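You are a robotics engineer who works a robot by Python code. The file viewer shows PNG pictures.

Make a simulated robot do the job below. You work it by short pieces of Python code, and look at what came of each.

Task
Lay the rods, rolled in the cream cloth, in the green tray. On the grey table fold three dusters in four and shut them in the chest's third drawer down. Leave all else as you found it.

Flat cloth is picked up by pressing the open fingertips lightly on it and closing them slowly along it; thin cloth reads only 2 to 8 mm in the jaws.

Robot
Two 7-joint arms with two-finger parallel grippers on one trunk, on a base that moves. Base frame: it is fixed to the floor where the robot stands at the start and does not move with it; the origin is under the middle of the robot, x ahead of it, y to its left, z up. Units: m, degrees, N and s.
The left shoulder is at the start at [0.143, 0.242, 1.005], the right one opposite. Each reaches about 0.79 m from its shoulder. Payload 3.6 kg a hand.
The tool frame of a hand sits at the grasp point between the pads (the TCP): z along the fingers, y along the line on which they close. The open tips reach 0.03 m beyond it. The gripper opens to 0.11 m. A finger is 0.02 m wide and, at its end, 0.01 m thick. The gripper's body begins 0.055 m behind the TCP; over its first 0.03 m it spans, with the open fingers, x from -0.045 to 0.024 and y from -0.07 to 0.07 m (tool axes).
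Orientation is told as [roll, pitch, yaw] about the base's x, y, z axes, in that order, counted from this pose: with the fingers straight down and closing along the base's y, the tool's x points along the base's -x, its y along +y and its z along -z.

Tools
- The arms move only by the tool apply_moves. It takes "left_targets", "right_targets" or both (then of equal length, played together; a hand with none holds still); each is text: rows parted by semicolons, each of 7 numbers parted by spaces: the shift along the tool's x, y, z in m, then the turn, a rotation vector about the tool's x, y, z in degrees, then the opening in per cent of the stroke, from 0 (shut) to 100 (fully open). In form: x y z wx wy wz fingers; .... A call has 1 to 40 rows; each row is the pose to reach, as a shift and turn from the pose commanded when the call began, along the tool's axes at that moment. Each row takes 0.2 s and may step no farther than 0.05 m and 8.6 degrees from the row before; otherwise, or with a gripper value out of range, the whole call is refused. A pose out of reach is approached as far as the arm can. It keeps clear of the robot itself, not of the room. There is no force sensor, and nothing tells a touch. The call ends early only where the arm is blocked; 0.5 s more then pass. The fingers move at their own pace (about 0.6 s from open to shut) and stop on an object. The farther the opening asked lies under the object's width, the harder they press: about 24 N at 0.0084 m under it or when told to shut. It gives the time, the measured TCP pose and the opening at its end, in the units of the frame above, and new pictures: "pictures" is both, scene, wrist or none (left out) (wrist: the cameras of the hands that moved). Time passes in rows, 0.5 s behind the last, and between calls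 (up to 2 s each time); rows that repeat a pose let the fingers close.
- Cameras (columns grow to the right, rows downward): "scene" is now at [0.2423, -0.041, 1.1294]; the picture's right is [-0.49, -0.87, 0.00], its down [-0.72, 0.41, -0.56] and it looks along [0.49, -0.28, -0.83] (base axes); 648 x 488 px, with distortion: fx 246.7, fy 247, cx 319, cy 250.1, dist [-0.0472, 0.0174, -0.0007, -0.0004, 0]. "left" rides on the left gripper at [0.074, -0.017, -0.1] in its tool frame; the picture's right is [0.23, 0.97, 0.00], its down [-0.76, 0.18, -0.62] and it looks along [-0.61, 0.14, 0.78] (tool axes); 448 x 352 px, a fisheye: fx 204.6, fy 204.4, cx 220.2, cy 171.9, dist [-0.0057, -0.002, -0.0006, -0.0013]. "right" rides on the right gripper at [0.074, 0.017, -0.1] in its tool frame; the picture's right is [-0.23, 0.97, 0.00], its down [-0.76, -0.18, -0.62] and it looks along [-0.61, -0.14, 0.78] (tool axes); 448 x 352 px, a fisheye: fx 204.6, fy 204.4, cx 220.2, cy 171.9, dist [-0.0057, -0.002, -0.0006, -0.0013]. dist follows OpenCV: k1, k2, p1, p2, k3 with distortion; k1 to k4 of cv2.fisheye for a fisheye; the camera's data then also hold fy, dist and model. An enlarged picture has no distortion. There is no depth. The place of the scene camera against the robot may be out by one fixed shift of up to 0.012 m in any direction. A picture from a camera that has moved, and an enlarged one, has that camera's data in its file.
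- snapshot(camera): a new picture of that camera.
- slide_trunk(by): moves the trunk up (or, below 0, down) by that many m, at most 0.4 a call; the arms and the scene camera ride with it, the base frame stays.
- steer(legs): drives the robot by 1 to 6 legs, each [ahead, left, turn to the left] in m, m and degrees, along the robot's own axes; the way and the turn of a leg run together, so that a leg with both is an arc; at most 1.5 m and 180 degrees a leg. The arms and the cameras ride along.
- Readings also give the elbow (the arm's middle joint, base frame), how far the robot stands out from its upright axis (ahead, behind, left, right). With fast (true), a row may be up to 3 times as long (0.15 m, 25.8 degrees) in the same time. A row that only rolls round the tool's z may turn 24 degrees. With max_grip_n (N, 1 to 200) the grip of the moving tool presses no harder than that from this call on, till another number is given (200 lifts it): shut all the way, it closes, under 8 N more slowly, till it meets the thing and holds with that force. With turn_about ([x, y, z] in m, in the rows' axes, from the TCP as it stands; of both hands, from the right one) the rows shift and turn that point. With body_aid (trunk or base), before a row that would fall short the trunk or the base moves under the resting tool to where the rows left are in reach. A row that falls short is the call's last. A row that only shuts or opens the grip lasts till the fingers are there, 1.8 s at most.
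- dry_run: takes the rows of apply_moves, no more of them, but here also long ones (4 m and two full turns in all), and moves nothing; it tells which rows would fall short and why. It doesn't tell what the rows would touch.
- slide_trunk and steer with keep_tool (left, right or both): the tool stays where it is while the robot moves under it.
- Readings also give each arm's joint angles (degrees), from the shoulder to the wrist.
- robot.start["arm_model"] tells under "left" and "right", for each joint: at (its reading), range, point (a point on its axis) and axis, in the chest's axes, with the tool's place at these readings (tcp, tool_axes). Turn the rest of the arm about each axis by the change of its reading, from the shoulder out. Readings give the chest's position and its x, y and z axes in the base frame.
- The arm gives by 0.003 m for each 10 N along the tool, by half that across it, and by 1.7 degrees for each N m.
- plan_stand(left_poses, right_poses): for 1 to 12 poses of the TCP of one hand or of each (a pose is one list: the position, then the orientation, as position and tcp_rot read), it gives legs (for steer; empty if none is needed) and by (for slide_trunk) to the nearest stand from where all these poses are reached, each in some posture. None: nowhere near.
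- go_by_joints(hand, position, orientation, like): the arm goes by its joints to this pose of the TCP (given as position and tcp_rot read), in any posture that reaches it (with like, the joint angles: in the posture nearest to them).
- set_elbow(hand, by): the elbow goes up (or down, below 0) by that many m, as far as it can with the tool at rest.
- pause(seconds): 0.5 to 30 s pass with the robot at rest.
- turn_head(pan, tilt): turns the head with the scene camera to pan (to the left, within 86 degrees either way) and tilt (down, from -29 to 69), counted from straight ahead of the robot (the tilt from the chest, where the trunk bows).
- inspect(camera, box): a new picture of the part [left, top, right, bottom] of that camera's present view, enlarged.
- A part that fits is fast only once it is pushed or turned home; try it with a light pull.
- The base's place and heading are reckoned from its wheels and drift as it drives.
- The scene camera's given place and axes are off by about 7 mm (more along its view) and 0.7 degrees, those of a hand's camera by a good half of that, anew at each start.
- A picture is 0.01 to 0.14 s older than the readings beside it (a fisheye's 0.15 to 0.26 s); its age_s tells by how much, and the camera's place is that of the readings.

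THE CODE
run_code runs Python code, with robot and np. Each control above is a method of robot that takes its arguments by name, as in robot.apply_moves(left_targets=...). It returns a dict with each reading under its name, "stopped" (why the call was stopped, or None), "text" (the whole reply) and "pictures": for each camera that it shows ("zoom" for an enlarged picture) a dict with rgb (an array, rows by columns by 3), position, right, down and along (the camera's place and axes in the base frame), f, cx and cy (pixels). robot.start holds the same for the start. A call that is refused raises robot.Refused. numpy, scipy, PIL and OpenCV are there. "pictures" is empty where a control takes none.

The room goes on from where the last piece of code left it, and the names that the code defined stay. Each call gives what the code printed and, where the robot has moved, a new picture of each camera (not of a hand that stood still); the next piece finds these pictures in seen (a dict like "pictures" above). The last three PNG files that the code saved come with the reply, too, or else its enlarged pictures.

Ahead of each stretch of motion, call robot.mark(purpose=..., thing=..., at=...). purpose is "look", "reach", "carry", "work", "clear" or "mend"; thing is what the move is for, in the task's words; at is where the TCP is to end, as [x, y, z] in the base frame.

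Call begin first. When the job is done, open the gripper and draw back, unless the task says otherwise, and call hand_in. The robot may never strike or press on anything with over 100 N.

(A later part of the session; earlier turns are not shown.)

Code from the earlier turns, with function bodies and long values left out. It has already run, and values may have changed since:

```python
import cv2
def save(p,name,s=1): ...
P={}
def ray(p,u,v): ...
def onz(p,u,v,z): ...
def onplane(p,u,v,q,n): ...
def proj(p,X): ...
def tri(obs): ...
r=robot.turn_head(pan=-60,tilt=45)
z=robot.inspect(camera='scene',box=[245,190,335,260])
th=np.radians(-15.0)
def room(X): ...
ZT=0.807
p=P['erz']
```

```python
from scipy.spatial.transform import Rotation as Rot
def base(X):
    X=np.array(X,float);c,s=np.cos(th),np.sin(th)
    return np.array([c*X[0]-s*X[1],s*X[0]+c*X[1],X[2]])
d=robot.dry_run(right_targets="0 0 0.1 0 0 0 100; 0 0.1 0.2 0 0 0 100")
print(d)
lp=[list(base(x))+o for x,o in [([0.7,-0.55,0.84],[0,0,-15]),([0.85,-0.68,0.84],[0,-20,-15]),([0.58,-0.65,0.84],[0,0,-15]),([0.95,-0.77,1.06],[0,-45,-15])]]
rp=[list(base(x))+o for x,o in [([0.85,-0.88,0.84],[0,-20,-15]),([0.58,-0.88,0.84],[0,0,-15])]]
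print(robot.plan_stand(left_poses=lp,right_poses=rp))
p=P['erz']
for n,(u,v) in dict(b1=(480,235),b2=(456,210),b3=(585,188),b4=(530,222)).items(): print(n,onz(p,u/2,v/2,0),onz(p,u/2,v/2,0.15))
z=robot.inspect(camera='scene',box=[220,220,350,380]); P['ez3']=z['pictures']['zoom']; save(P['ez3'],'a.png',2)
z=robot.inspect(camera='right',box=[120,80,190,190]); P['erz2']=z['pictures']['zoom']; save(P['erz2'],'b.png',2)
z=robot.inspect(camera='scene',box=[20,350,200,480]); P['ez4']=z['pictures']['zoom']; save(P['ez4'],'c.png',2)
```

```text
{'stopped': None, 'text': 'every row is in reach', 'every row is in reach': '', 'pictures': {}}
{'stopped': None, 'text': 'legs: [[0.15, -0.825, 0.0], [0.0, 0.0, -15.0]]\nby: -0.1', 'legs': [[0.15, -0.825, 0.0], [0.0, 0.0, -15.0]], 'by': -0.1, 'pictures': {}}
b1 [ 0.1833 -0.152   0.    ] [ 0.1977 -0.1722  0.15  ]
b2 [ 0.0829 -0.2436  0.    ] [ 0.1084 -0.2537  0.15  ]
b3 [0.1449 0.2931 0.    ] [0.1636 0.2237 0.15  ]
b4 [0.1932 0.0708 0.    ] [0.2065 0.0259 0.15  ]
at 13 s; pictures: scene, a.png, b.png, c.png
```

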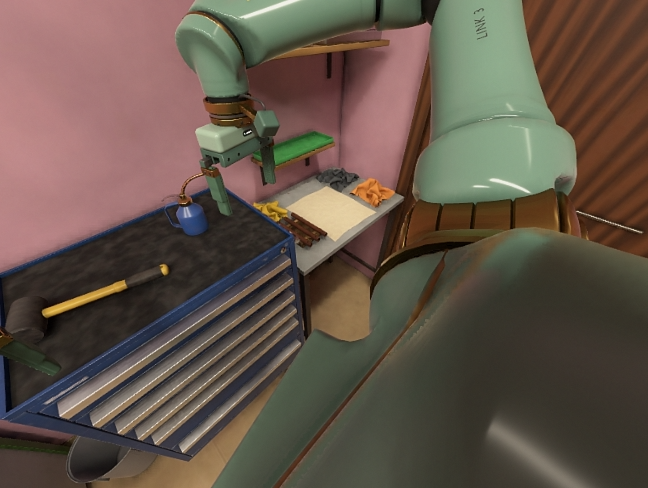

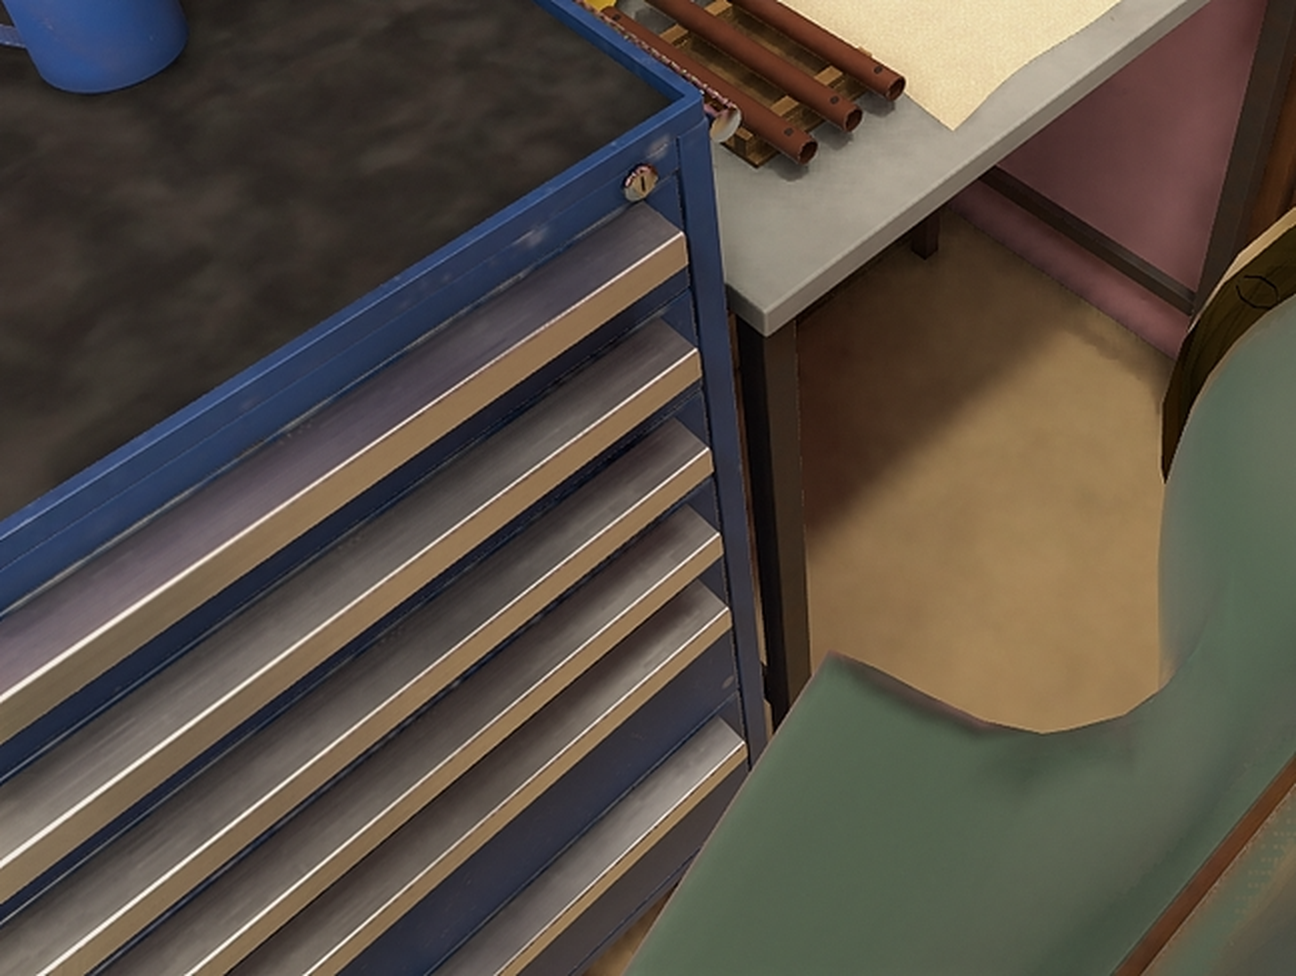

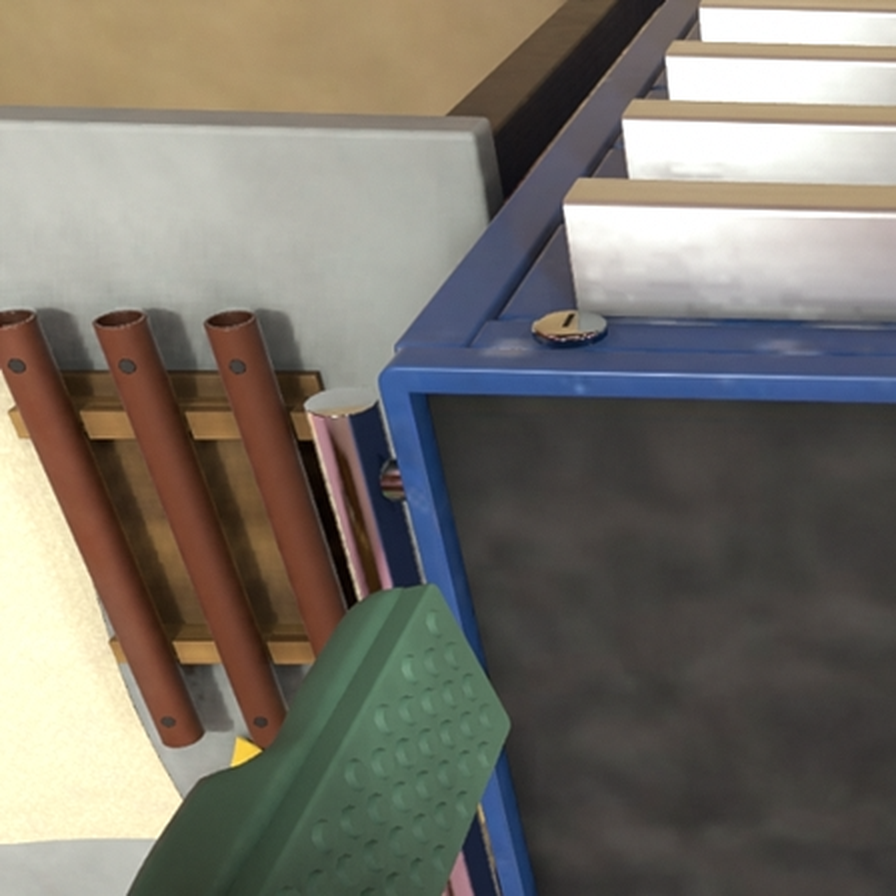

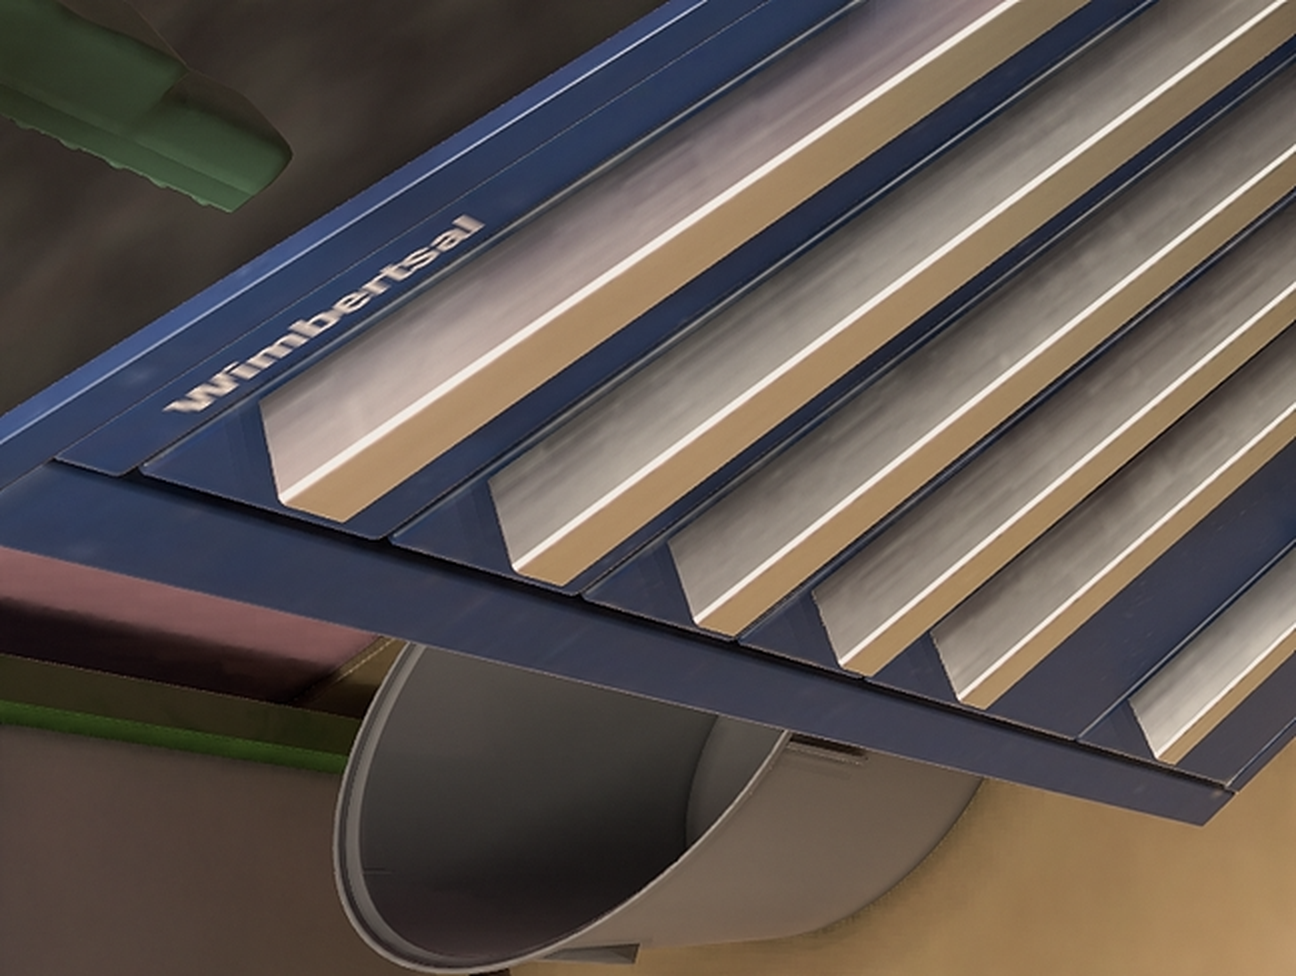

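```python
a,b,c=P['ez3'],P['erz2'],P['ez2']
for n,o in dict(h1=[(a,684/2,232/2),(b,563/2,204/2)],h1b=[(a,688/2,265/2),(b,578/2,179/2)],h1w=[(a,646/2,203/2),(b,578/2,312/2)],
  h2=[(a,697/2,349/2),(b,622/2,118/2)],h3=[(a,709/2,447/2),(b,665/2,54/2)],h3b=[(a,713/2,471/2),(b,675/2,41/2)],h4=[(a,720/2,535/2),(b,699/2,7/2)],
  bar=[(c,751/2,705/2),(b,342/2,402/2)],
  r1=[(c,1103/2,579/2),(b,16/2,366/2)],r2=[(c,1002/2,649/2),(b,127/2,366/2)],r3=[(c,897/2,721/2),(b,237/2,367/2)],
  r1b=[(c,706/2,337/2),(b,168/2,722/2)],r2b=[(c,605/2,396/2),(b,261/2,722/2)],r3e=[(c,941/2,770/2),(b,230/2,318/2)],
  tFL=[(a,765/2,313/2),(b,480/2,128/2)],rack=[(c,825/2,805/2),(b,320/2,372/2)]).items():
    X,e=tri(o);print(n,room(X),e)
p=P['ez4']
for n,(u,v) in dict(d1t=(140,465),d2t=(388,540),d3t=(583,597),d4t=(740,641),d5t=(865,678),d6t=(1080,742),h1w=(260,400),h3w=(668,542)).items():
    print(n,room(onplane(p,u/2,v/2,base([0.555,0,0]),base([1,0,0]))))
AM=robot.start['arm_model']
def rod(ax,a):
    K=np.array([[0,-ax[2],ax[1]],[ax[2],0,-ax[0]],[-ax[1],ax[0],0]]);return np.eye(3)+np.sin(a)*K+(1-np.cos(a))*K@K
def fk(h,q):
    m=AM[h];R=np.eye(3);t=np.zeros(3);pts=[];axs=[]
    for i in range(7):
        ax=np.array(m['axis'][i]);ax=ax/np.linalg.norm(ax);pt=np.array(m['point'][i])
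        pts.append(R@pt+t);axs.append(R@ax)
        Ri=rod(ax,np.radians(q[i]-m['at'][i]));ti=pt-Ri@pt
        t=R@ti+t;R=R@Ri
    return R@np.array(m['tcp'])+t,R@np.array(m['tool_axes']).T,np.array(pts),np.array(axs)
C=np.array(r['chest axes']).T;cp=np.array(r['chest position'])
for h in('left','right'):
    t,R,pts,_=fk(h,r[h+'_joint angles']);print(h,C@t+cp,r[h+'_position'],C@pts[3]+cp,r[h+'_elbow']);print(C@R)
```

```text
h1 [ 0.5212 -0.3558  0.9381] [0.0027, 0.0027]
h1b [ 0.5224 -0.3571  0.9113] [0.0023, 0.0023]
h1w [ 0.5541 -0.3571  0.9343] [0.003, 0.003]
h2 [ 0.5229 -0.357   0.8416] [0.0021, 0.0021]
h3 [ 0.5235 -0.3579  0.7468] [0.0018, 0.0018]
h3b [ 0.5243 -0.3588  0.7197] [0.0022, 0.0022]
h4 [ 0.5265 -0.3602  0.6428] [0.0019, 0.0019]
bar [ 0.6069 -0.4553  0.8904] [0.0025, 0.0025]
r1 [ 0.6245 -0.6038  0.8314] [0.0017, 0.0017]
r2 [ 0.622  -0.5598  0.8336] [0.0019, 0.0019]
r3 [ 0.6199 -0.5167  0.8354] [0.0021, 0.0021]
r1b [ 0.7996 -0.602   0.8273] [0.0016, 0.0016]
r2b [ 0.7945 -0.5564  0.8317] [0.0019, 0.0019]
r3e [ 0.6046 -0.5188  0.8256] [0.002, 0.002]
tFL [ 0.5358 -0.4166  0.8104] [0.0031, 0.0031]
rack [ 0.6348 -0.5005  0.8036] [0.0026, 0.0026]
d1t [0.555  0.248  0.9359]
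d2t [0.555  0.2496 0.8402]
d3t [0.555  0.2506 0.7441]
d4t [0.555  0.251  0.6482]
d5t [0.555  0.2521 0.5533]
d6t [0.555  0.2548 0.336 ]
h1w [0.555  0.225  0.9312]
h3w [0.555  0.2271 0.7392]
left [0.4082 0.0562 1.1994] [0.4074, 0.0543, 1.1987] [0.3245 0.3321 1.4251] [0.3268, 0.3302, 1.4249]
[[-1.     -0.0003  0.002 ]
 [-0.0003  1.     -0.0052]
 [-0.002  -0.0052 -1.    ]]
right [ 0.3856 -0.3511  1.2555] [0.3861, -0.3522, 1.2546] [ 0.1374 -0.4872  1.5052] [0.1374, -0.4893, 1.5038]
[[-1.      0.0014 -0.0023]
 [ 0.0013  1.      0.002 ]
 [ 0.0023  0.002  -1.    ]]
at 13 s; pictures: none, as the robot has not moved
```

```python
R0=np.diag([-1.,1,-1])
def Rz(a): return Rot.from_euler('z',a,degrees=True).as_matrix()
def Ry(a): return Rot.from_euler('y',a,degrees=True).as_matrix()
def Rx(a): return Rot.from_euler('x',a,degrees=True).as_matrix()
def ori(yaw=0,fwd=0,left=0):
    # room-frame tool orientation: fingers lean forward (+X) by fwd, to +Y by left, yawed about own axis
    return Rx(left)@Ry(-fwd)@Rz(yaw)@R0
def ik(h,p,R,q0,sw=None,it=60):
    q=np.array(q0,float);rg=np.array(AM[h]['range'])
    for k in range(it):
        t,Rt,pts,axs=fk(h,q)
        e=np.r_[p-t,0.3*Rot.from_matrix(R@Rt.T).as_rotvec()]
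        J=np.vstack([np.cross(axs,t-pts).T,0.3*axs.T])
        if sw is not None:
            s=swivel(h,pts);ds=(sw-s+180)%360-180
            n=pts[5]-pts[1];n/=np.linalg.norm(n);v=pts[3]-pts[1];v-=n*(v@n);rr=np.linalg.norm(v)+1e-6
            tt=np.cross(n,v)/rr*(1 if h=='left' else -1)
            Js=np.array([np.cross(axs[i],pts[3]-pts[i])@tt if i<3 else 0 for i in range(7)])
            J=np.vstack([J,Js*0.5]);e=np.r_[e,np.radians(ds)*rr*0.5]
        if np.linalg.norm(e)<3e-4: return q,True
        dq=np.degrees(J.T@np.linalg.solve(J@J.T+1e-4*np.eye(len(e)),e))
        dq*=min(1,25/np.abs(dq).max());q=np.clip(q+dq,rg[:,0],rg[:,1])
    return q,False
def swivel(h,pts):
    n=pts[5]-pts[1];n/=np.linalg.norm(n);v=pts[3]-pts[1];v-=n*(v@n)
    d=np.array([0,0,-1.]);d-=n*(d@n);d/=np.linalg.norm(d);o=np.cross(n,d)*(1 if h=='left' else -1)
    return np.degrees(np.arctan2(v@o,v@d))
def chestpose(X,Y,hd,z):
    f=(1.341-z)/(1.341-1.0107);x=0.017+f*0.108;b=2.6+f*17.6
    return np.array([X,Y,z])+Rz(hd)@np.array([x,0,0]),Rz(hd)@Ry(b)
for h in('left','right'):
    print(h,swivel(h,fk(h,r[h+'_joint angles'])[2]),swivel(h,fk(h,AM[h]['at'])[2]))
    print(fk(h,[0,0,0,2,0,0,0])[:3])
rng=np.random.default_rng(0)
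def sols(h,p,R,cp,C,sw,n=6):
    rg=np.array(AM[h]['range']);out=[]
    for k in range(n):
        s=1 if h=='left' else 1
        q0=[40,30,rng.uniform(-40,40),80,rng.uniform(-150,150),[-90,90][k%2],rng.uniform(-150,150)]
        q,ok=ik(h,C.T@(np.array(p)-cp),C.T@R,q0,sw)
        if ok and not any(np.abs(q-o).max()<5 for o in out): out.append(q)
    return out
cp,C=chestpose(0.25,-0.68,-5,1.15)
for h,p in (('left',[0.7,-0.65,0.83]),('right',[0.7,-0.88,0.83])):
  for sw in(10,30,60,90):
    for q in sols(h,p,ori(0,15),cp,C,sw,10):
        print(h,sw,q.round(0),(C@fk(h,q)[2][3]+cp).round(2))
```

```text
left 106.85207298545623 96.99140687826501
(array([ 0.0364,  0.2417, -0.7906]), array([[-0.9994, -0.0001,  0.0354],
       [-0.    ,  1.    , -0.0001],
       [-0.0354, -0.0001, -0.9994]]), array([[ 0.0193,  0.1738,  0.0001],
       [ 0.0193,  0.2419,  0.0001],
       [ 0.0194,  0.2419, -0.0934],
       [ 0.0487,  0.2418, -0.3118],
       [ 0.0228,  0.2418, -0.405 ],
       [ 0.0297,  0.2418, -0.6007],
       [ 0.0316,  0.2418, -0.6557]]))
right 117.75595339575571 91.02071828662389
(array([ 0.0364, -0.2418, -0.7906]), array([[-0.9994, -0.0001,  0.0357],
       [-0.0002,  1.    , -0.0002],
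       [-0.0357, -0.0002, -0.9994]]), array([[ 0.0193, -0.1735,  0.0001],
       [ 0.0193, -0.2416,  0.0001],
       [ 0.0193, -0.2417, -0.0935],
       [ 0.0486, -0.2417, -0.3118],
       [ 0.0227, -0.2416, -0.405 ],
       [ 0.0297, -0.2417, -0.6007],
       [ 0.0316, -0.2417, -0.6557]]))
left 10 [  27.   -5.  -32.  115.   66. -162.  106.] [ 0.46 -0.5   0.85]
left 30 [  37.    8.  -44.  115.   82. -159.  123.] [ 0.52 -0.44  0.87]
left 60 [  57.   22.  -67.  115.   86. -134.  128.] [ 0.59 -0.38  0.94]
left 90 [  84.   26.  -95.  115.   87. -105.  130.] [ 0.65 -0.36  1.05]
right 10 [  26.    3.  -17.  119.   72. -157.   82.] [ 0.42 -0.94  0.85]
right 30 [  32.   18.  -30.  119.   80. -147.   93.] [ 0.44 -1.02  0.87]
right 60 [  51.   37.  -55.  119.   83. -122.   99.] [ 0.49 -1.11  0.95]
right 90 [ 83.  44. -93. 119.  83. -94. 103.] [ 0.54 -1.14  1.06]
right 90 [  83.   44.  -93.  119. -154.   94. -133.] [ 0.54 -1.14  1.06]
at 13 s; pictures: none, as the robot has not moved
```

```python
def solb(h,p,R,cp,C,sw,br):
    for q7 in (-90,90,0):
      for q5 in ((-90,-150) if br>0 else (90,150)):
        q0=[50,30,-sw*0.9,80,q5,100*br,q7]
        q,ok=ik(h,C.T@(np.array(p)-cp),C.T@R,q0,sw,40)
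        if ok and q[5]*br>0: return q
    return None
cp,C=chestpose(0.29,-0.63,-5,1.25)
keys=[('left','rod',[0.7,-0.52,0.83],ori(0,0,12)),('left','rodplace+',[0.76,-0.76,0.83],ori(90,0,0)),('left','rodplace-',[0.76,-0.76,0.83],ori(-90,0,0)),
('left','near',[0.58,-0.68,0.83],ori(0,0)),('left','far',[0.88,-0.68,0.83],ori(0,25)),('left','yellow',[0.88,-0.54,0.83],ori(0,25)),
('left','tray+',[0.96,-0.77,1.05],ori(90,45)),('left','tray-',[0.96,-0.77,1.05],ori(-90,45)),
('right','near',[0.58,-0.84,0.83],ori(0,0)),('right','far',[0.88,-0.84,0.83],ori(0,25)),('right','grey',[0.88,-1.0,0.83],ori(0,30)),('right','orange',[0.65,-1.0,0.83],ori(0,10)),
('right','roll+',[0.76,-0.76,0.83],ori(90,0,0)),('right','roll-',[0.76,-0.76,0.83],ori(-90,0,0)),('right','tray+',[0.96,-0.77,1.05],ori(90,45)),('right','tray-',[0.96,-0.77,1.05],ori(-90,45))]
for h,n,p,R in keys:
  for sw in ((60,90) if h=='left' else (35,60)):
    for br in (1,-1):
        q=solb(h,p,R,cp,C,sw,br)
        print(h,n,sw,br,None if q is None else (q.round(0).tolist(),(C@fk(h,q)[2][3]+cp).round(2).tolist()))
```

```text
left rod 60 1 None
left rod 60 -1 ([46.0, 26.0, -68.0, 100.0, 87.0, -130.0, 115.0], [0.58, -0.3, 1.03])
left rod 90 1 ([71.0, 29.0, -100.0, 100.0, -152.0, 102.0, -129.0], [0.64, -0.29, 1.11])
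left rod 90 -1 ([71.0, 29.0, -100.0, 100.0, 92.0, -103.0, 115.0], [0.64, -0.29, 1.11])
left rodplace+ 60 1 ([62.0, -14.0, -75.0, 45.0, -160.0, 98.0, -57.0], [0.61, -0.52, 1.08])
left rodplace+ 60 -1 None
left rodplace+ 90 1 ([73.0, -14.0, -101.0, 45.0, -128.0, 84.0, -46.0], [0.64, -0.52, 1.12])
left rodplace+ 90 -1 None
left rodplace- 60 1 ([62.0, -14.0, -75.0, 45.0, -160.0, 98.0, 123.0], [0.61, -0.52, 1.08])
left rodplace- 60 -1 ([62.0, -14.0, -75.0, 45.0, 79.0, -98.0, 3.0], [0.61, -0.52, 1.08])
left rodplace- 90 1 ([73.0, -14.0, -101.0, 45.0, -128.0, 84.0, 134.0], [0.64, -0.52, 1.12])
left rodplace- 90 -1 ([73.0, -14.0, -101.0, 45.0, 100.0, -84.0, 3.0], [0.64, -0.52, 1.12])
left near 60 1 None
left near 60 -1 ([50.0, 9.0, -87.0, 104.0, 82.0, -117.0, 135.0], [0.59, -0.39, 1.02])
left near 90 1 ([72.0, 6.0, -110.0, 103.0, -148.0, 91.0, -96.0], [0.65, -0.41, 1.1])
left near 90 -1 ([72.0, 6.0, -110.0, 104.0, 86.0, -91.0, 138.0], [0.65, -0.41, 1.1])
left far 60 1 None
left far 60 -1 ([60.0, -3.0, -72.0, 51.0, 50.0, -80.0, 85.0], [0.63, -0.46, 1.07])
left far 90 1 ([73.0, -2.0, -99.0, 51.0, -151.0, 70.0, -125.0], [0.65, -0.46, 1.11])
left far 90 -1 ([73.0, -2.0, -99.0, 51.0, 68.0, -70.0, 94.0], [0.65, -0.46, 1.11])
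left yellow 60 1 None
left yellow 60 -1 ([52.0, 21.0, -64.0, 76.0, 52.0, -84.0, 80.0], [0.61, -0.33, 1.04])
left yellow 90 1 ([71.0, 24.0, -95.0, 76.0, -155.0, 70.0, -126.0], [0.65, -0.32, 1.11])
left yellow 90 -1 ([71.0, 24.0, -95.0, 76.0, 63.0, -70.0, 92.0], [0.65, -0.32, 1.11])
left tray+ 60 1 None
left tray+ 60 -1 None
left tray+ 90 1 ([90.0, -17.0, -90.0, 36.0, -160.0, 77.0, -42.0], [0.65, -0.54, 1.21])
left tray+ 90 -1 None
left tray- 60 1 None
left tray- 60 -1 ([81.0, -19.0, -64.0, 36.0, 41.0, -83.0, -5.0], [0.64, -0.55, 1.18])
left tray- 90 1 ([90.0, -17.0, -90.0, 36.0, -160.0, 77.0, 138.0], [0.65, -0.54, 1.21])
left tray- 90 -1 ([90.0, -17.0, -90.0, 36.0, 64.0, -77.0, 2.0], [0.65, -0.54, 1.21])
right near 35 1 None
right near 35 -1 ([9.0, 28.0, -34.0, 123.0, 75.0, -135.0, 90.0], [0.35, -1.01, 0.97])
right near 60 1 None
right near 60 -1 ([27.0, 43.0, -59.0, 123.0, 77.0, -116.0, 97.0], [0.42, -1.08, 1.02])
right far 35 1 None
right far 35 -1 ([43.0, 12.0, -37.0, 69.0, 43.0, -84.0, 49.0], [0.53, -0.94, 1.01])
right far 60 1 None
right far 60 -1 ([54.0, 21.0, -61.0, 69.0, 55.0, -75.0, 60.0], [0.55, -0.98, 1.05])
right grey 35 1 None
right grey 35 -1 ([39.0, 24.0, -23.0, 68.0, 49.0, -72.0, 25.0], [0.5, -1.01, 1.01])
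right grey 60 1 None
right grey 60 -1 ([47.0, 35.0, -48.0, 68.0, 58.0, -62.0, 36.0], [0.51, -1.05, 1.05])
right orange 35 1 None
right orange 35 -1 ([4.0, 30.0, -4.0, 112.0, 67.0, -115.0, 47.0], [0.33, -1.03, 0.97])
right orange 60 1 None
right orange 60 -1 ([9.0, 49.0, -22.0, 112.0, 71.0, -98.0, 56.0], [0.35, -1.11, 1.04])
right roll+ 35 1 None
right roll+ 35 -1 ([41.0, 9.0, -44.0, 80.0, 72.0, -123.0, -11.0], [0.52, -0.92, 1.0])
right roll+ 60 1 None
right roll+ 60 -1 ([54.0, 18.0, -67.0, 80.0, 83.0, -108.0, -6.0], [0.56, -0.96, 1.04])
right roll- 35 1 None
right roll- 35 -1 ([41.0, 9.0, -44.0, 80.0, 72.0, -123.0, 169.0], [0.52, -0.92, 1.0])
right roll- 60 1 None
right roll- 60 -1 None
right tray+ 35 1 None
right tray+ 35 -1 ([60.0, 5.0, -38.0, 77.0, 40.0, -93.0, -30.0], [0.6, -0.91, 1.08])
right tray+ 60 1 None
right tray+ 60 -1 ([72.0, 15.0, -60.0, 77.0, 53.0, -86.0, -17.0], [0.61, -0.96, 1.13])
right tray- 35 1 None
right tray- 35 -1 ([60.0, 5.0, -38.0, 77.0, 40.0, -93.0, 150.0], [0.6, -0.91, 1.08])
right tray- 60 1 None
right tray- 60 -1 ([72.0, 15.0, -60.0, 77.0, 53.0, -86.0, 163.0], [0.61, -0.96, 1.13])
at 13 s; pictures: none, as the robot has not moved
```

```python
def rpy(Rb): return Rot.from_matrix(Rb@R0.T).as_euler('xyz',degrees=True)
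def Rof(e): return Rot.from_euler('xyz',e,degrees=True).as_matrix()@R0
print(Rof([0.1,0.3,0]))
ST=(0.29,-0.64,-5.)
cpT,CT=chestpose(*ST,1.25)
park={}
for h,p,R,sw in (('left',[0.64,-0.42,1.12],ori(0,20),85),('right',[0.70,-0.96,1.06],ori(0,35),40)):
    q=solb(h,p,R,cpT,CT,sw,-1);print(h,q.round(0),CT@fk(h,q)[2][3]+cpT)
    park[h]=q
    cp,C=chestpose(0,0,15.1,1.341)
    for s in np.linspace(0,1,7):
        qq=np.array(r[h+'_joint angles'])*(1-s)+q*s
        t,Rt,pts,_=fk(h,qq);print('  ',(C@t+cp).round(2),(C@Rt[:,2]).round(2),(C@pts[3]+cp).round(2))
```

```text
[[-1.      0.     -0.0052]
 [-0.      1.      0.0017]
 [ 0.0052  0.0017 -1.    ]]
Traceback (most recent call last):
  File "code11", line 9, in <module>
    q=solb(h,p,R,cpT,CT,sw,-1);print(h,q.round(0),CT@fk(h,q)[2][3]+cpT)
                                       ^^^^^^^
AttributeError: 'NoneType' object has no attribute 'round'
at 13 s; pictures: none, as the robot has not moved
```

```python
for h,p,R,sw in (('left',[0.66,-0.42,1.10],ori(0,30),85),('left',[0.66,-0.42,1.10],ori(0,25),100),('left',[0.70,-0.48,1.06],ori(0,25),95),
                 ('right',[0.74,-0.96,1.04],ori(0,40),40),('right',[0.66,-0.96,1.0],ori(0,35),40),('right',[0.66,-0.98,0.96],ori(0,25),35)):
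    q=solb(h,p,R,cpT,CT,sw,-1)
    print(h,p,None if q is None else (q.round(0),CT@fk(h,q)[2][3]+cpT))
```

```text
left [0.66, -0.42, 1.1] None
left [0.66, -0.42, 1.1] None
left [0.7, -0.48, 1.06] (array([ 100.,   53.,  -97.,  141.,   96., -106.,  128.]), array([ 0.6063, -0.1917,  1.255 ]))
right [0.74, -0.96, 1.04] (array([  24.,   39.,  -11.,  132.,   71., -116.,   67.]), array([ 0.4164, -1.0852,  1.0196]))
right [0.66, -0.96, 1.0] (array([   5.,   38.,   -2.,  143.,   70., -118.,   67.]), array([ 0.3375, -1.0802,  1.0014]))
right [0.66, -0.98, 0.96] (array([   6.,   34.,   -0.,  135.,   77., -126.,   64.]), array([ 0.3424, -1.0601,  0.9869]))
at 13 s; pictures: none, as the robot has not moved
```

```python
cpT,CT=chestpose(*ST,1.341)
print('oil',room(onz(P['e'],387/2,455/2,0.968)))
for h,p,R,sw in (('left',[0.70,-0.46,1.07],ori(0,20),85),('right',[0.72,-0.96,1.02],ori(0,30),35)):
    q=solb(h,p,R,cpT,CT,sw,-1);print(h,q.round(0),CT@fk(h,q)[2][3]+cpT)
    park[h]=q
    cp,C=chestpose(0,0,-5,1.341)
    for s in np.linspace(0,1,7):
        qq=np.array(r[h+'_joint angles'])*(1-s)+q*s
        t,Rt,pts,_=fk(h,qq);print('  ',(C@t+cp).round(2),(C@Rt[:,2]).round(2),(C@pts[3]+cp).round(2))
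```

```text
oil [ 0.8294 -0.2052  0.968 ]
left [  70.   55.  -84.  130.   84. -103.  113.] [ 0.5566 -0.1817  1.2646]
   [0.41 0.02 1.2 ] [ 0.   -0.01 -1.  ] [0.35 0.3  1.42]
   [ 0.35 -0.05  1.21] [-0.31 -0.52 -0.79] [0.35 0.33 1.39]
   [ 0.35 -0.1   1.27] [-0.27 -0.9  -0.33] [0.35 0.36 1.36]
   [ 0.42 -0.09  1.3 ] [ 0.15 -0.99 -0.05] [0.33 0.38 1.33]
   [ 0.49 -0.02  1.24] [ 0.59 -0.78 -0.22] [0.32 0.41 1.3 ]
   [0.49 0.08 1.14] [ 0.65 -0.4  -0.64] [0.29 0.44 1.28]
   [0.41 0.18 1.07] [ 0.34  0.   -0.94] [0.27 0.46 1.26]
right [  13.   30.  -13.  117.   59. -107.   53.] [ 0.3688 -1.0414  1.077 ]
   [ 0.35 -0.38  1.26] [-0.  0. -1.] [ 0.09 -0.5   1.51]
   [ 0.4  -0.35  1.26] [ 0.39  0.52 -0.76] [ 0.05 -0.54  1.44]
   [ 0.45 -0.37  1.31] [ 0.77  0.59 -0.23] [ 0.02 -0.56  1.36]
   [ 0.48 -0.45  1.31] [0.98 0.18 0.09] [ 0.01 -0.55  1.27]
   [ 0.48 -0.5   1.22] [ 0.97 -0.24 -0.1 ] [ 0.02 -0.52  1.19]
   [ 0.46 -0.45  1.09] [ 0.79 -0.27 -0.55] [ 0.04 -0.47  1.12]
   [ 0.43 -0.32  1.02] [ 0.5   0.   -0.87] [ 0.08 -0.4   1.08]
at 13 s; pictures: none, as the robot has not moved
```

```python
S={}
def upd(r):
    for k,v in r.items():
        if k not in('pictures','text'): S[k]=v
    return r
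def chest_now(): return np.array(S['chest position']),np.array(S['chest axes']).T
def show():
    x,y,hd=S['robot x, y, heading']
    print('t',S['time'],'stop',S['stopped'],'base',room([x,y,0])[:2],round(hd-np.degrees(th),1),'chest',room(S['chest position']),'out',S['stands out'])
    for h in('left','right'):
        Rr=Rz(-np.degrees(th))@Rof(S[h+'_tcp_rot'])
        print(' ',h,room(S[h+'_position']),'z',Rr[:,2].round(2),'y',Rr[:,1].round(2),'gap',S[h+'_finger_gap'],'elb',room(S[h+'_elbow']).round(3),'q',np.round(S[h+'_joint angles']).tolist(),'sw',round(swivel(h,fk(h,S[h+'_joint angles'])[2])))
robot.mark(purpose="reach",thing="rods",at=list(base([0.70,-0.46,1.07])))
upd(robot.steer(legs=[[0,0,-20]]));show()
for h in('right','left'):
    cp,C=chest_now();t,Rt,_,_=fk(h,park[h])
    upd(robot.go_by_joints(hand=h,position=list(C@t+cp),orientation=list(rpy(C@Rt)),like=list(park[h])));show()
```

```text
t 15.1 stop None base [-0.0044 -0.0007] -4.8 chest [ 0.0175 -0.0014  1.3408] out [0.467, 0.3, 0.392, 0.567]
  left [0.4119 0.0201 1.1988] z [ 0. -0. -1.] y [ 0.09  1.   -0.  ] gap 0.11 elb [0.353 0.3   1.423] q [110.0, 22.0, -102.0, 103.0, -105.0, 97.0, -131.0] sw 107
  right [ 0.3543 -0.3827  1.2549] z [-0.  0. -1.] y [0.08 1.   0.  ] gap 0.1099 elb [ 0.095 -0.498  1.504] q [-21.0, 126.0, 25.0, 113.0, -87.0, 90.0, -173.0] sw 118
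t 19.9 stop None base [-0.0044 -0.0007] -4.8 chest [ 0.0163 -0.0015  1.3398] out [0.486, 0.3, 0.391, 0.47]
  left [0.4128 0.0213 1.1986] z [ 0. -0. -1.] y [ 0.08  1.   -0.  ] gap 0.11 elb [0.353 0.3   1.423] q [110.0, 22.0, -102.0, 103.0, -105.0, 97.0, -131.0] sw 107
  right [ 0.4322 -0.3179  1.0199] z [ 0.5   0.   -0.87] y [-0.  1.  0.] gap 0.1099 elb [ 0.079 -0.407  1.082] q [13.0, 31.0, -13.0, 117.0, 60.0, -106.0, 54.0] sw 36
t 24.4 stop None base [-0.0044 -0.0007] -4.8 chest [ 0.0162 -0.0013  1.3402] out [0.486, 0.3, 0.544, 0.47]
  left [0.4092 0.1824 1.0685] z [ 0.34  0.   -0.94] y [-0.  1.  0.] gap 0.11 elb [0.262 0.459 1.266] q [70.0, 55.0, -84.0, 130.0, 84.0, -102.0, 113.0] sw 85
  right [ 0.4325 -0.318   1.0194] z [ 0.5   0.   -0.87] y [-0.  1.  0.] gap 0.1099 elb [ 0.079 -0.406  1.083] q [13.0, 31.0, -13.0, 117.0, 59.0, -106.0, 54.0] sw 36
at 24 s; pictures: scene, right, left
```

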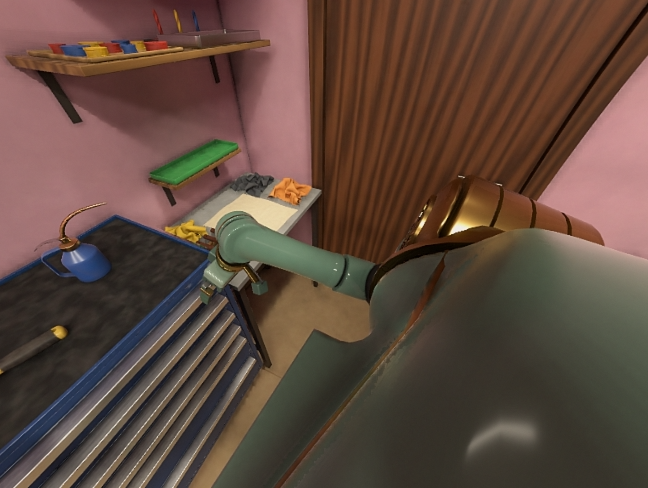

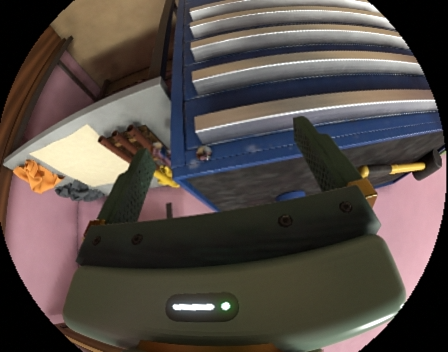

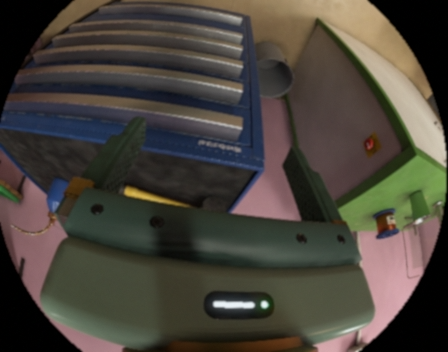

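```python
P['f']=seen['scene']
def legto(X,Y):
    x,y,hd=S['robot x, y, heading'];d=Rz(-hd)@(base([X,Y,0])-np.array([x,y,0]));return [float(d[0]),float(d[1]),0.]
robot.mark(purpose="reach",thing="rods",at=list(base([0.70,-0.45,1.07])))
upd(robot.steer(legs=[legto(0.29,-0.63)]));show()
r=upd(robot.turn_head(pan=-8,tilt=55));P['g']=r['pictures']['scene'];save(P['g'],'a.png',2)
```

```text
t 28.6 stop None base [ 0.2967 -0.6154] -3.2 chest [ 0.3089 -0.6135  1.3399] out [0.485, 0.309, 0.545, 0.469]
  left [ 0.6969 -0.421   1.069 ] z [ 0.34  0.01 -0.94] y [-0.03  1.    0.  ] gap 0.11 elb [ 0.546 -0.148  1.266] q [70.0, 55.0, -85.0, 130.0, 84.0, -102.0, 113.0] sw 85
  right [ 0.7324 -0.9214  1.0198] z [ 0.5   0.02 -0.87] y [-0.03  1.    0.  ] gap 0.1099 elb [ 0.383 -1.017  1.079] q [13.0, 31.0, -13.0, 117.0, 59.0, -106.0, 54.0] sw 36
at 30 s; pictures: scene, right, left, a.png
```

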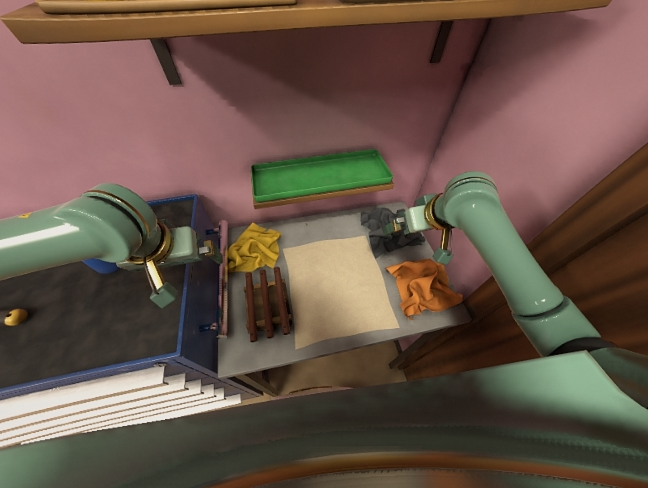

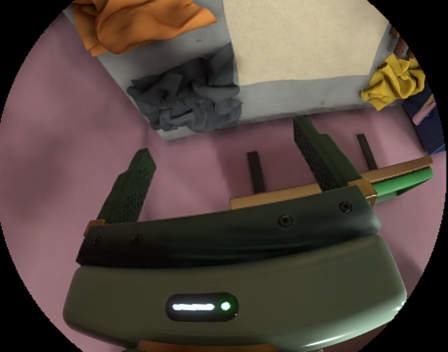

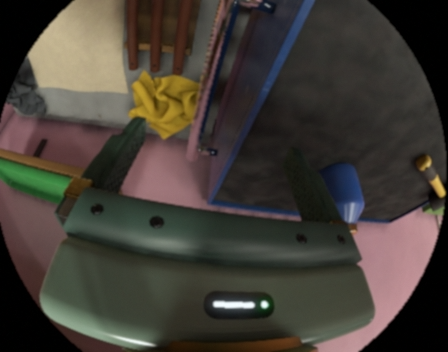

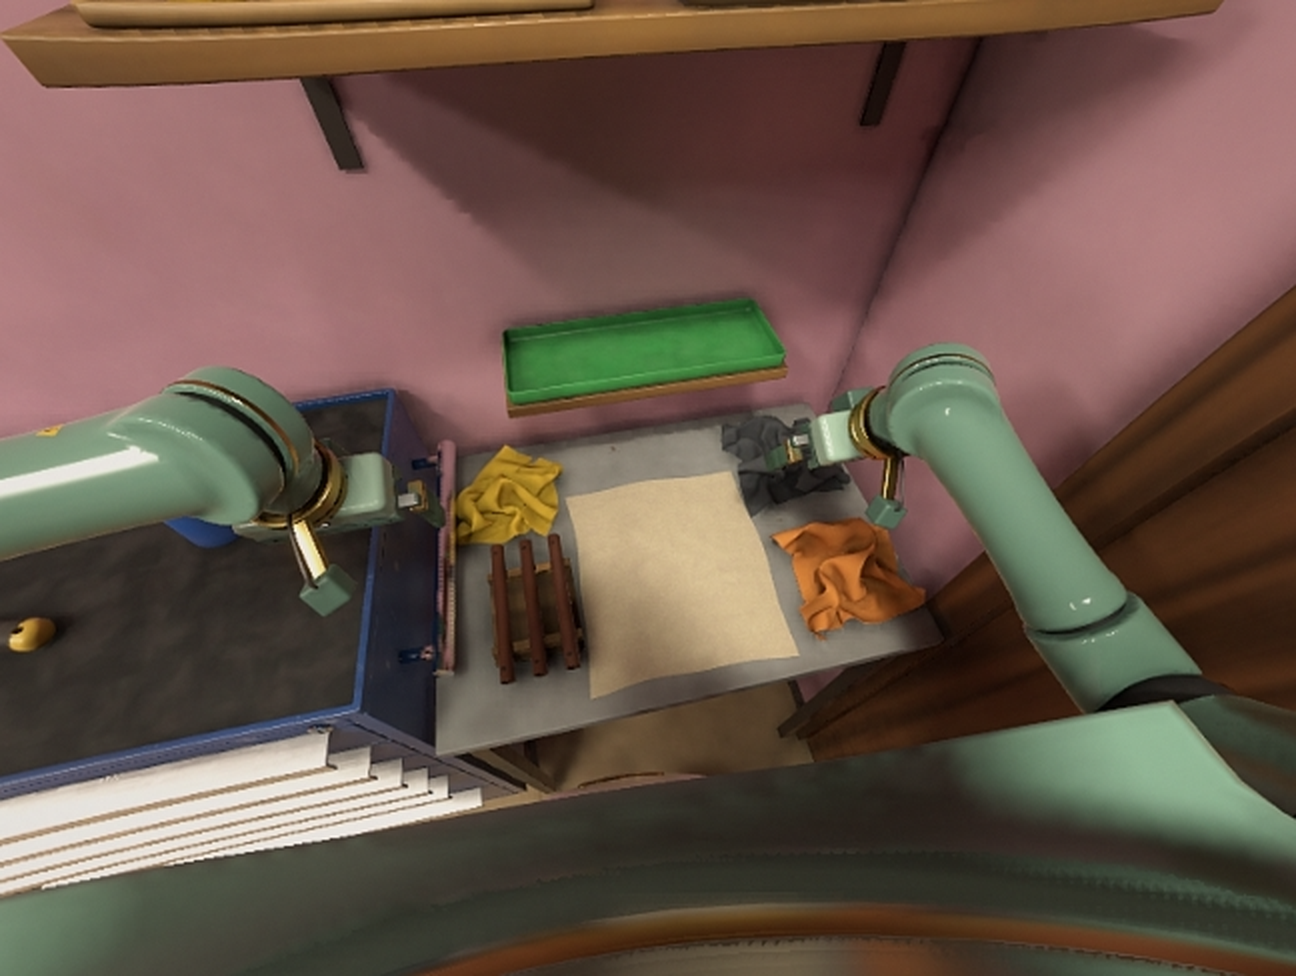

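```python
P['gl']=seen['left'];P['gr']=seen['right']
def zoom(cam,box): return robot.inspect(camera=cam,box=[int(b) for b in box])['pictures']['zoom']
def ortho(p,X0=0.50,X1=1.05,Y0=-1.15,Y1=-0.40,z=None,res=0.0006,grid=0.05,name=None,marks=()):
    z=ZT if z is None else z
    xs=np.arange(X1,X0,-res);ys=np.arange(Y1,Y0,-res)
    YY,XX=np.meshgrid(ys,xs);c,s=np.cos(th),np.sin(th)
    B=np.stack([c*XX-s*YY,s*XX+c*YY,np.full_like(XX,z)],-1).reshape(-1,3)
    uv=proj(p,B).reshape(*XX.shape,2).astype(np.float32)
    im=cv2.remap(p['rgb'],uv[...,0],uv[...,1],cv2.INTER_CUBIC)
    if grid:
        ov=im.copy()
        for x in np.arange(np.ceil(X0/grid)*grid,X1,grid):
            v=int(round((X1-x)/res));cv2.line(ov,(0,v),(im.shape[1],v),(0,255,255),1)
        for y in np.arange(np.ceil(Y0/grid)*grid,Y1,grid):
            u=int(round((Y1-y)/res));cv2.line(ov,(u,0),(u,im.shape[0]),(0,255,255),1)
        im=cv2.addWeighted(im,0.7,ov,0.3,0)
        for x in np.arange(np.ceil(X0/grid)*grid,X1,grid):
            cv2.putText(im,'%.2f'%x,(2,int(round((X1-x)/res))-2),0,0.45,(255,255,255),1)
        for y in np.arange(np.ceil(Y0/grid)*grid,Y1,grid):
            cv2.putText(im,'%.2f'%y,(int(round((Y1-y)/res))+2,12),0,0.45,(255,255,255),1)
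    for m in marks: cv2.circle(im,(int((Y1-m[1])/res),int((X1-m[0])/res)),4,(255,0,0),1)
    if name: save(im,name)
    return im
P['gz']=zoom('scene',[230,190,430,360]);save(P['gz'],'a.png',2)
P['glz']=zoom('left',[30,0,220,140]);save(P['glz'],'b.png',2)
P['grz']=zoom('right',[200,0,430,140]);save(P['grz'],'c.png',2)
for k in('gz','glz','grz'):print({kk:v for kk,v in P[k].items() if kk!='rgb'})
```

```text
{'position': array([ 0.2288, -0.7152,  1.4696]), 'right': array([-0.4434, -0.8963,  0.    ]), 'down': array([-0.7347,  0.3635, -0.5727]), 'along': array([ 0.5133, -0.254 , -0.8197]), 'f': 697.6, 'cx': 291.7, 'cy': 171.4, 'age_s': 0.033}
{'position': array([ 0.4596, -0.5798,  1.1387]), 'right': array([ 0.0213,  0.9968, -0.0767]), 'down': array([0.5307, 0.0538, 0.8459]), 'along': array([ 0.8473, -0.0587, -0.5278]), 'f': 209.0, 'cx': 448.1, 'cy': 448.1, 'age_s': 0.194}
{'position': array([ 0.363 , -1.0358,  1.07  ]), 'right': array([0.4178, 0.9013, 0.1148]), 'down': array([ 0.296 , -0.2545,  0.9207]), 'along': array([ 0.859 , -0.3506, -0.3731]), 'f': 196.7, 'cx': 26.0, 'cy': 421.7, 'age_s': 0.194}
at 30 s; pictures: a.png, b.png, c.png
```

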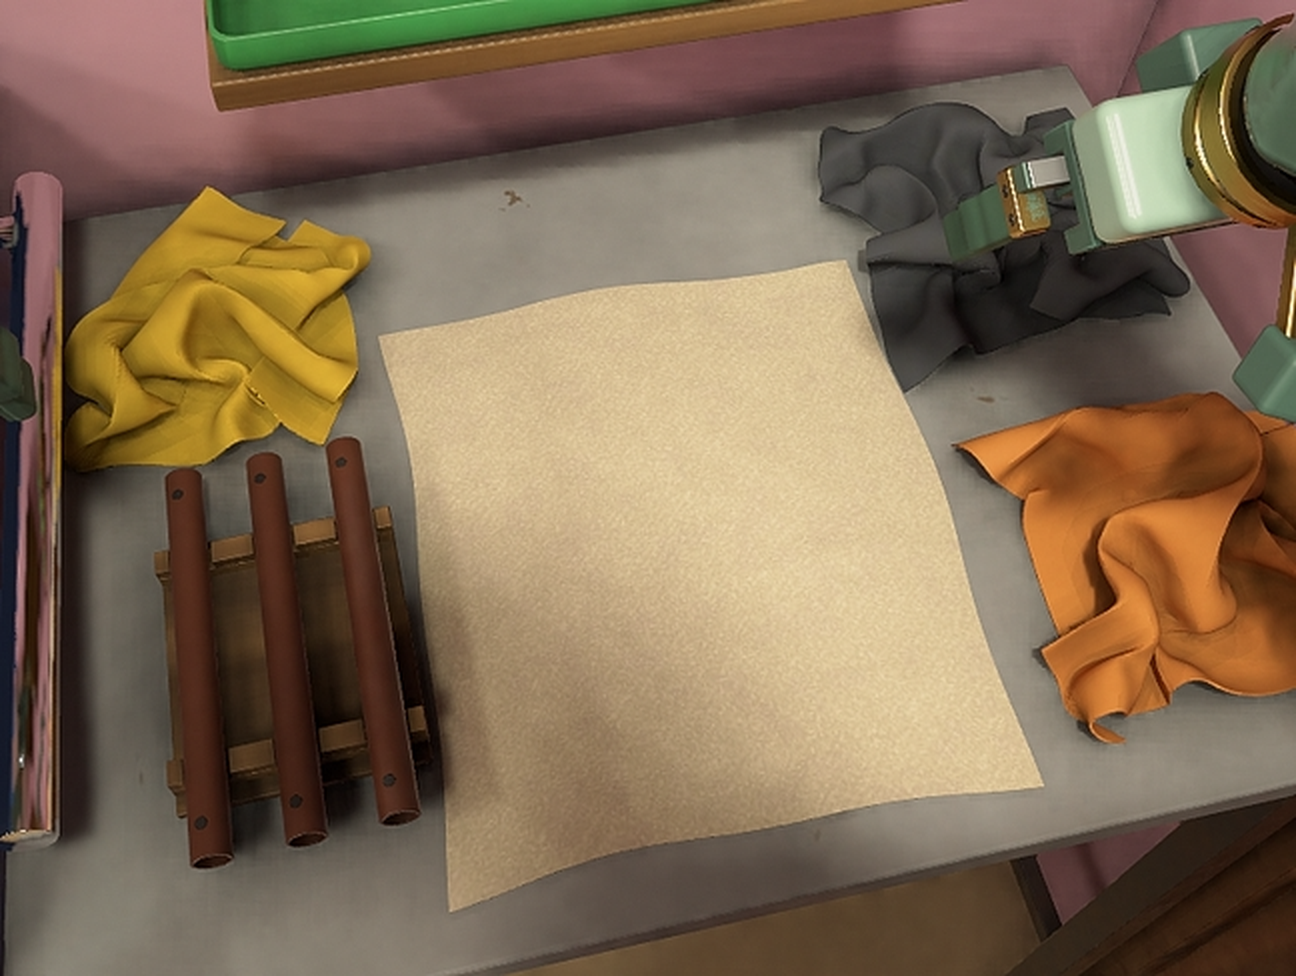

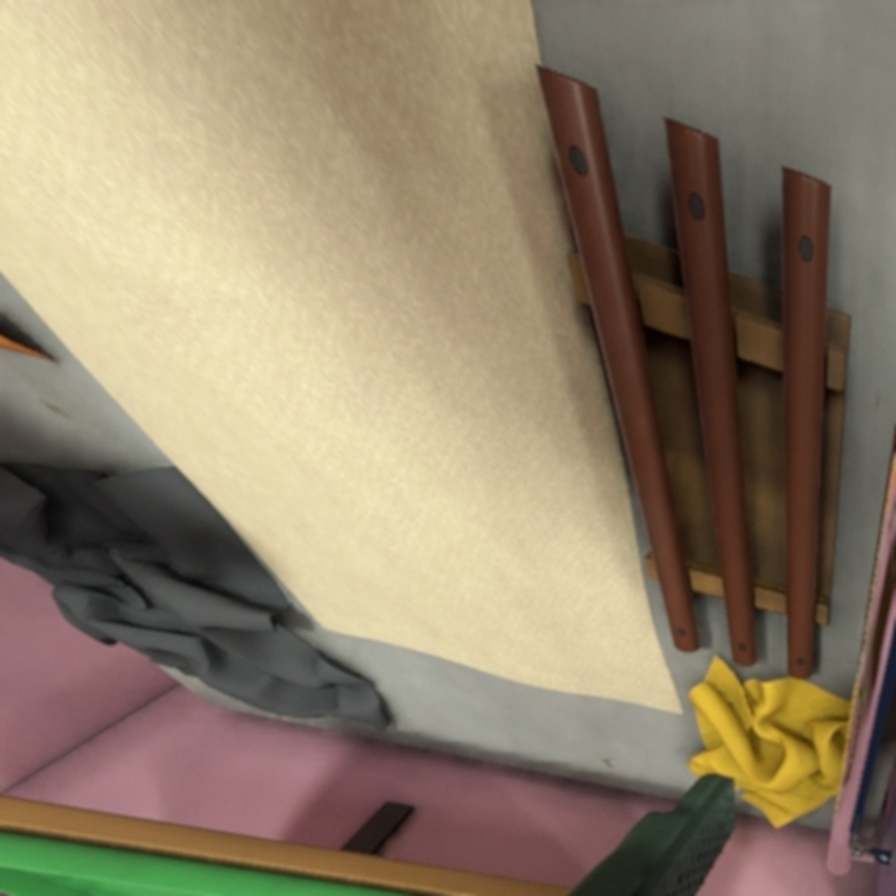

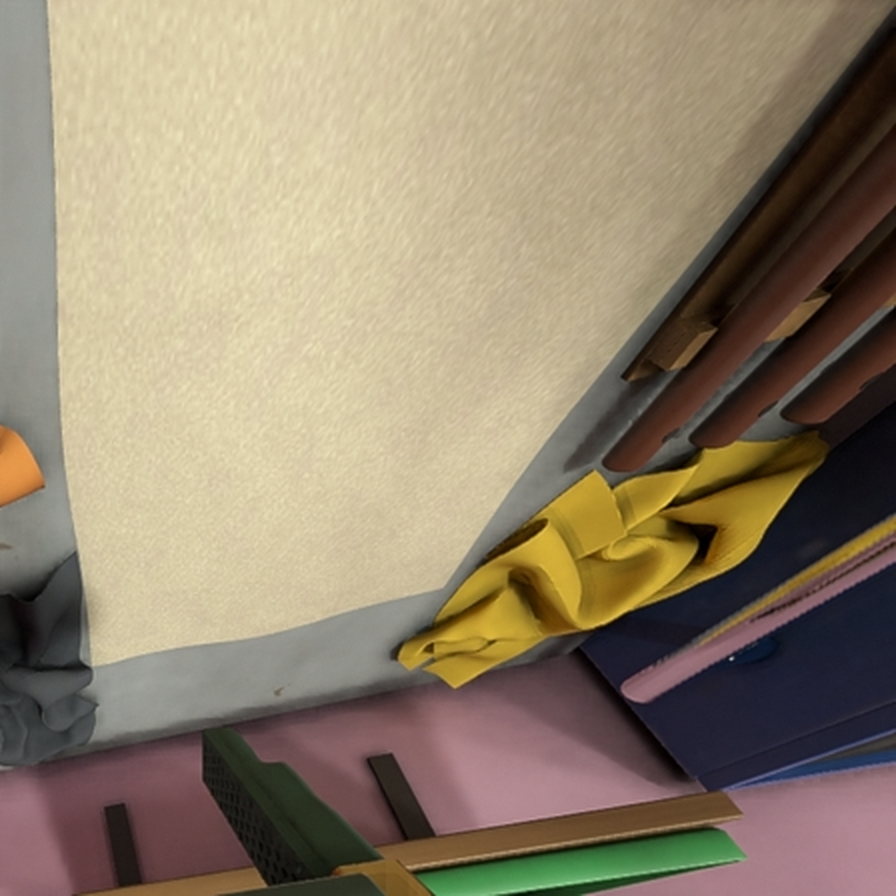

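```python
def T2(*o):
    X,e=tri([(P[k],u/2-.25,v/2-.25) for k,u,v in o]);return room(X),e
F=dict(cFL=[('gz',379,336),('glz',682,713),('grz',444,587)],stain=[('gz',512,198),('glz',607,762),('grz',279,691)],cFR=[('gz',847,261),('glz',322,629),('grz',92,666)],
 st2=[('gz',985,399),('glz',57,410),('grz',5,546)],r1f=[('gz',341,462),('glz',682,632),('grz',668,438)],r2f=[('gz',260,478),('glz',742,647),('grz',764,411)],r3f=[('gz',178,494),('glz',800,661),('grz',864,385)],
 r1n=[('gz',389,780),('glz',577,160)],r2n=[('gz',295,801),('glz',696,206)],r3n=[('gz',201,822),('glz',806,248)],
 barend=[('gz',38,180),('glz',841,866),('grz',628,692)],shelfTL=[('gz',212,82),('grz',744,818)],shelfBL=[('gz',217,109),('grz',722,793)],trayTL=[('gz',212,38),('grz',746,858)])
for n,o in F.items():
    print(n,*T2(*o), 'wrists only',T2(*o[1:])[0] if len(o)==3 else '')
ortho(P['gz'],name='a.png');
P['gz2']=zoom('scene',[240,135,405,215]);save(P['gz2'],'b.png',2)
```

```text
cFL [ 0.8868 -0.6059  0.8024] [0.0041, 0.0037, 0.0008] wrists only [ 0.8848 -0.6056  0.8016]
stain [ 0.9769 -0.6998  0.8012] [0.0043, 0.0031, 0.0015] wrists only [ 0.9742 -0.6993  0.8008]
cFR [ 0.8858 -0.8882  0.8057] [0.0034, 0.0011, 0.0024] wrists only [ 0.8841 -0.8867  0.8054]
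st2 [ 0.7747 -0.934   0.8062] [0.004, 0.002, 0.0022] wrists only [ 0.7732 -0.9325  0.8055]
r1f [ 0.7889 -0.5782  0.8332] [0.0032, 0.0035, 0.0005] wrists only [ 0.7876 -0.5776  0.8324]
r2f [ 0.7881 -0.5362  0.8324] [0.0032, 0.0034, 0.0003] wrists only [ 0.7867 -0.5359  0.8316]
r3f [ 0.7874 -0.494   0.8317] [0.0031, 0.0038, 0.0008] wrists only [ 0.786  -0.4938  0.831 ]
r1n [ 0.6174 -0.5831  0.8366] [0.0027, 0.0027] wrists only 
r2n [ 0.6159 -0.5405  0.8379] [0.0026, 0.0026] wrists only 
r3n [ 0.6145 -0.4988  0.8391] [0.0027, 0.0027] wrists only 
barend [ 0.9759 -0.4325  0.8768] [0.0053, 0.0043, 0.0018] wrists only [ 0.9726 -0.4323  0.876 ]
shelfTL [ 0.8819 -0.5559  1.0217] [0.0036, 0.0036] wrists only 
shelfBL [ 0.8823 -0.5548  1.0052] [0.003, 0.003] wrists only 
trayTL [ 0.8879 -0.5606  1.0422] [0.0032, 0.0032] wrists only
at 30 s; pictures: a.png, b.png
```

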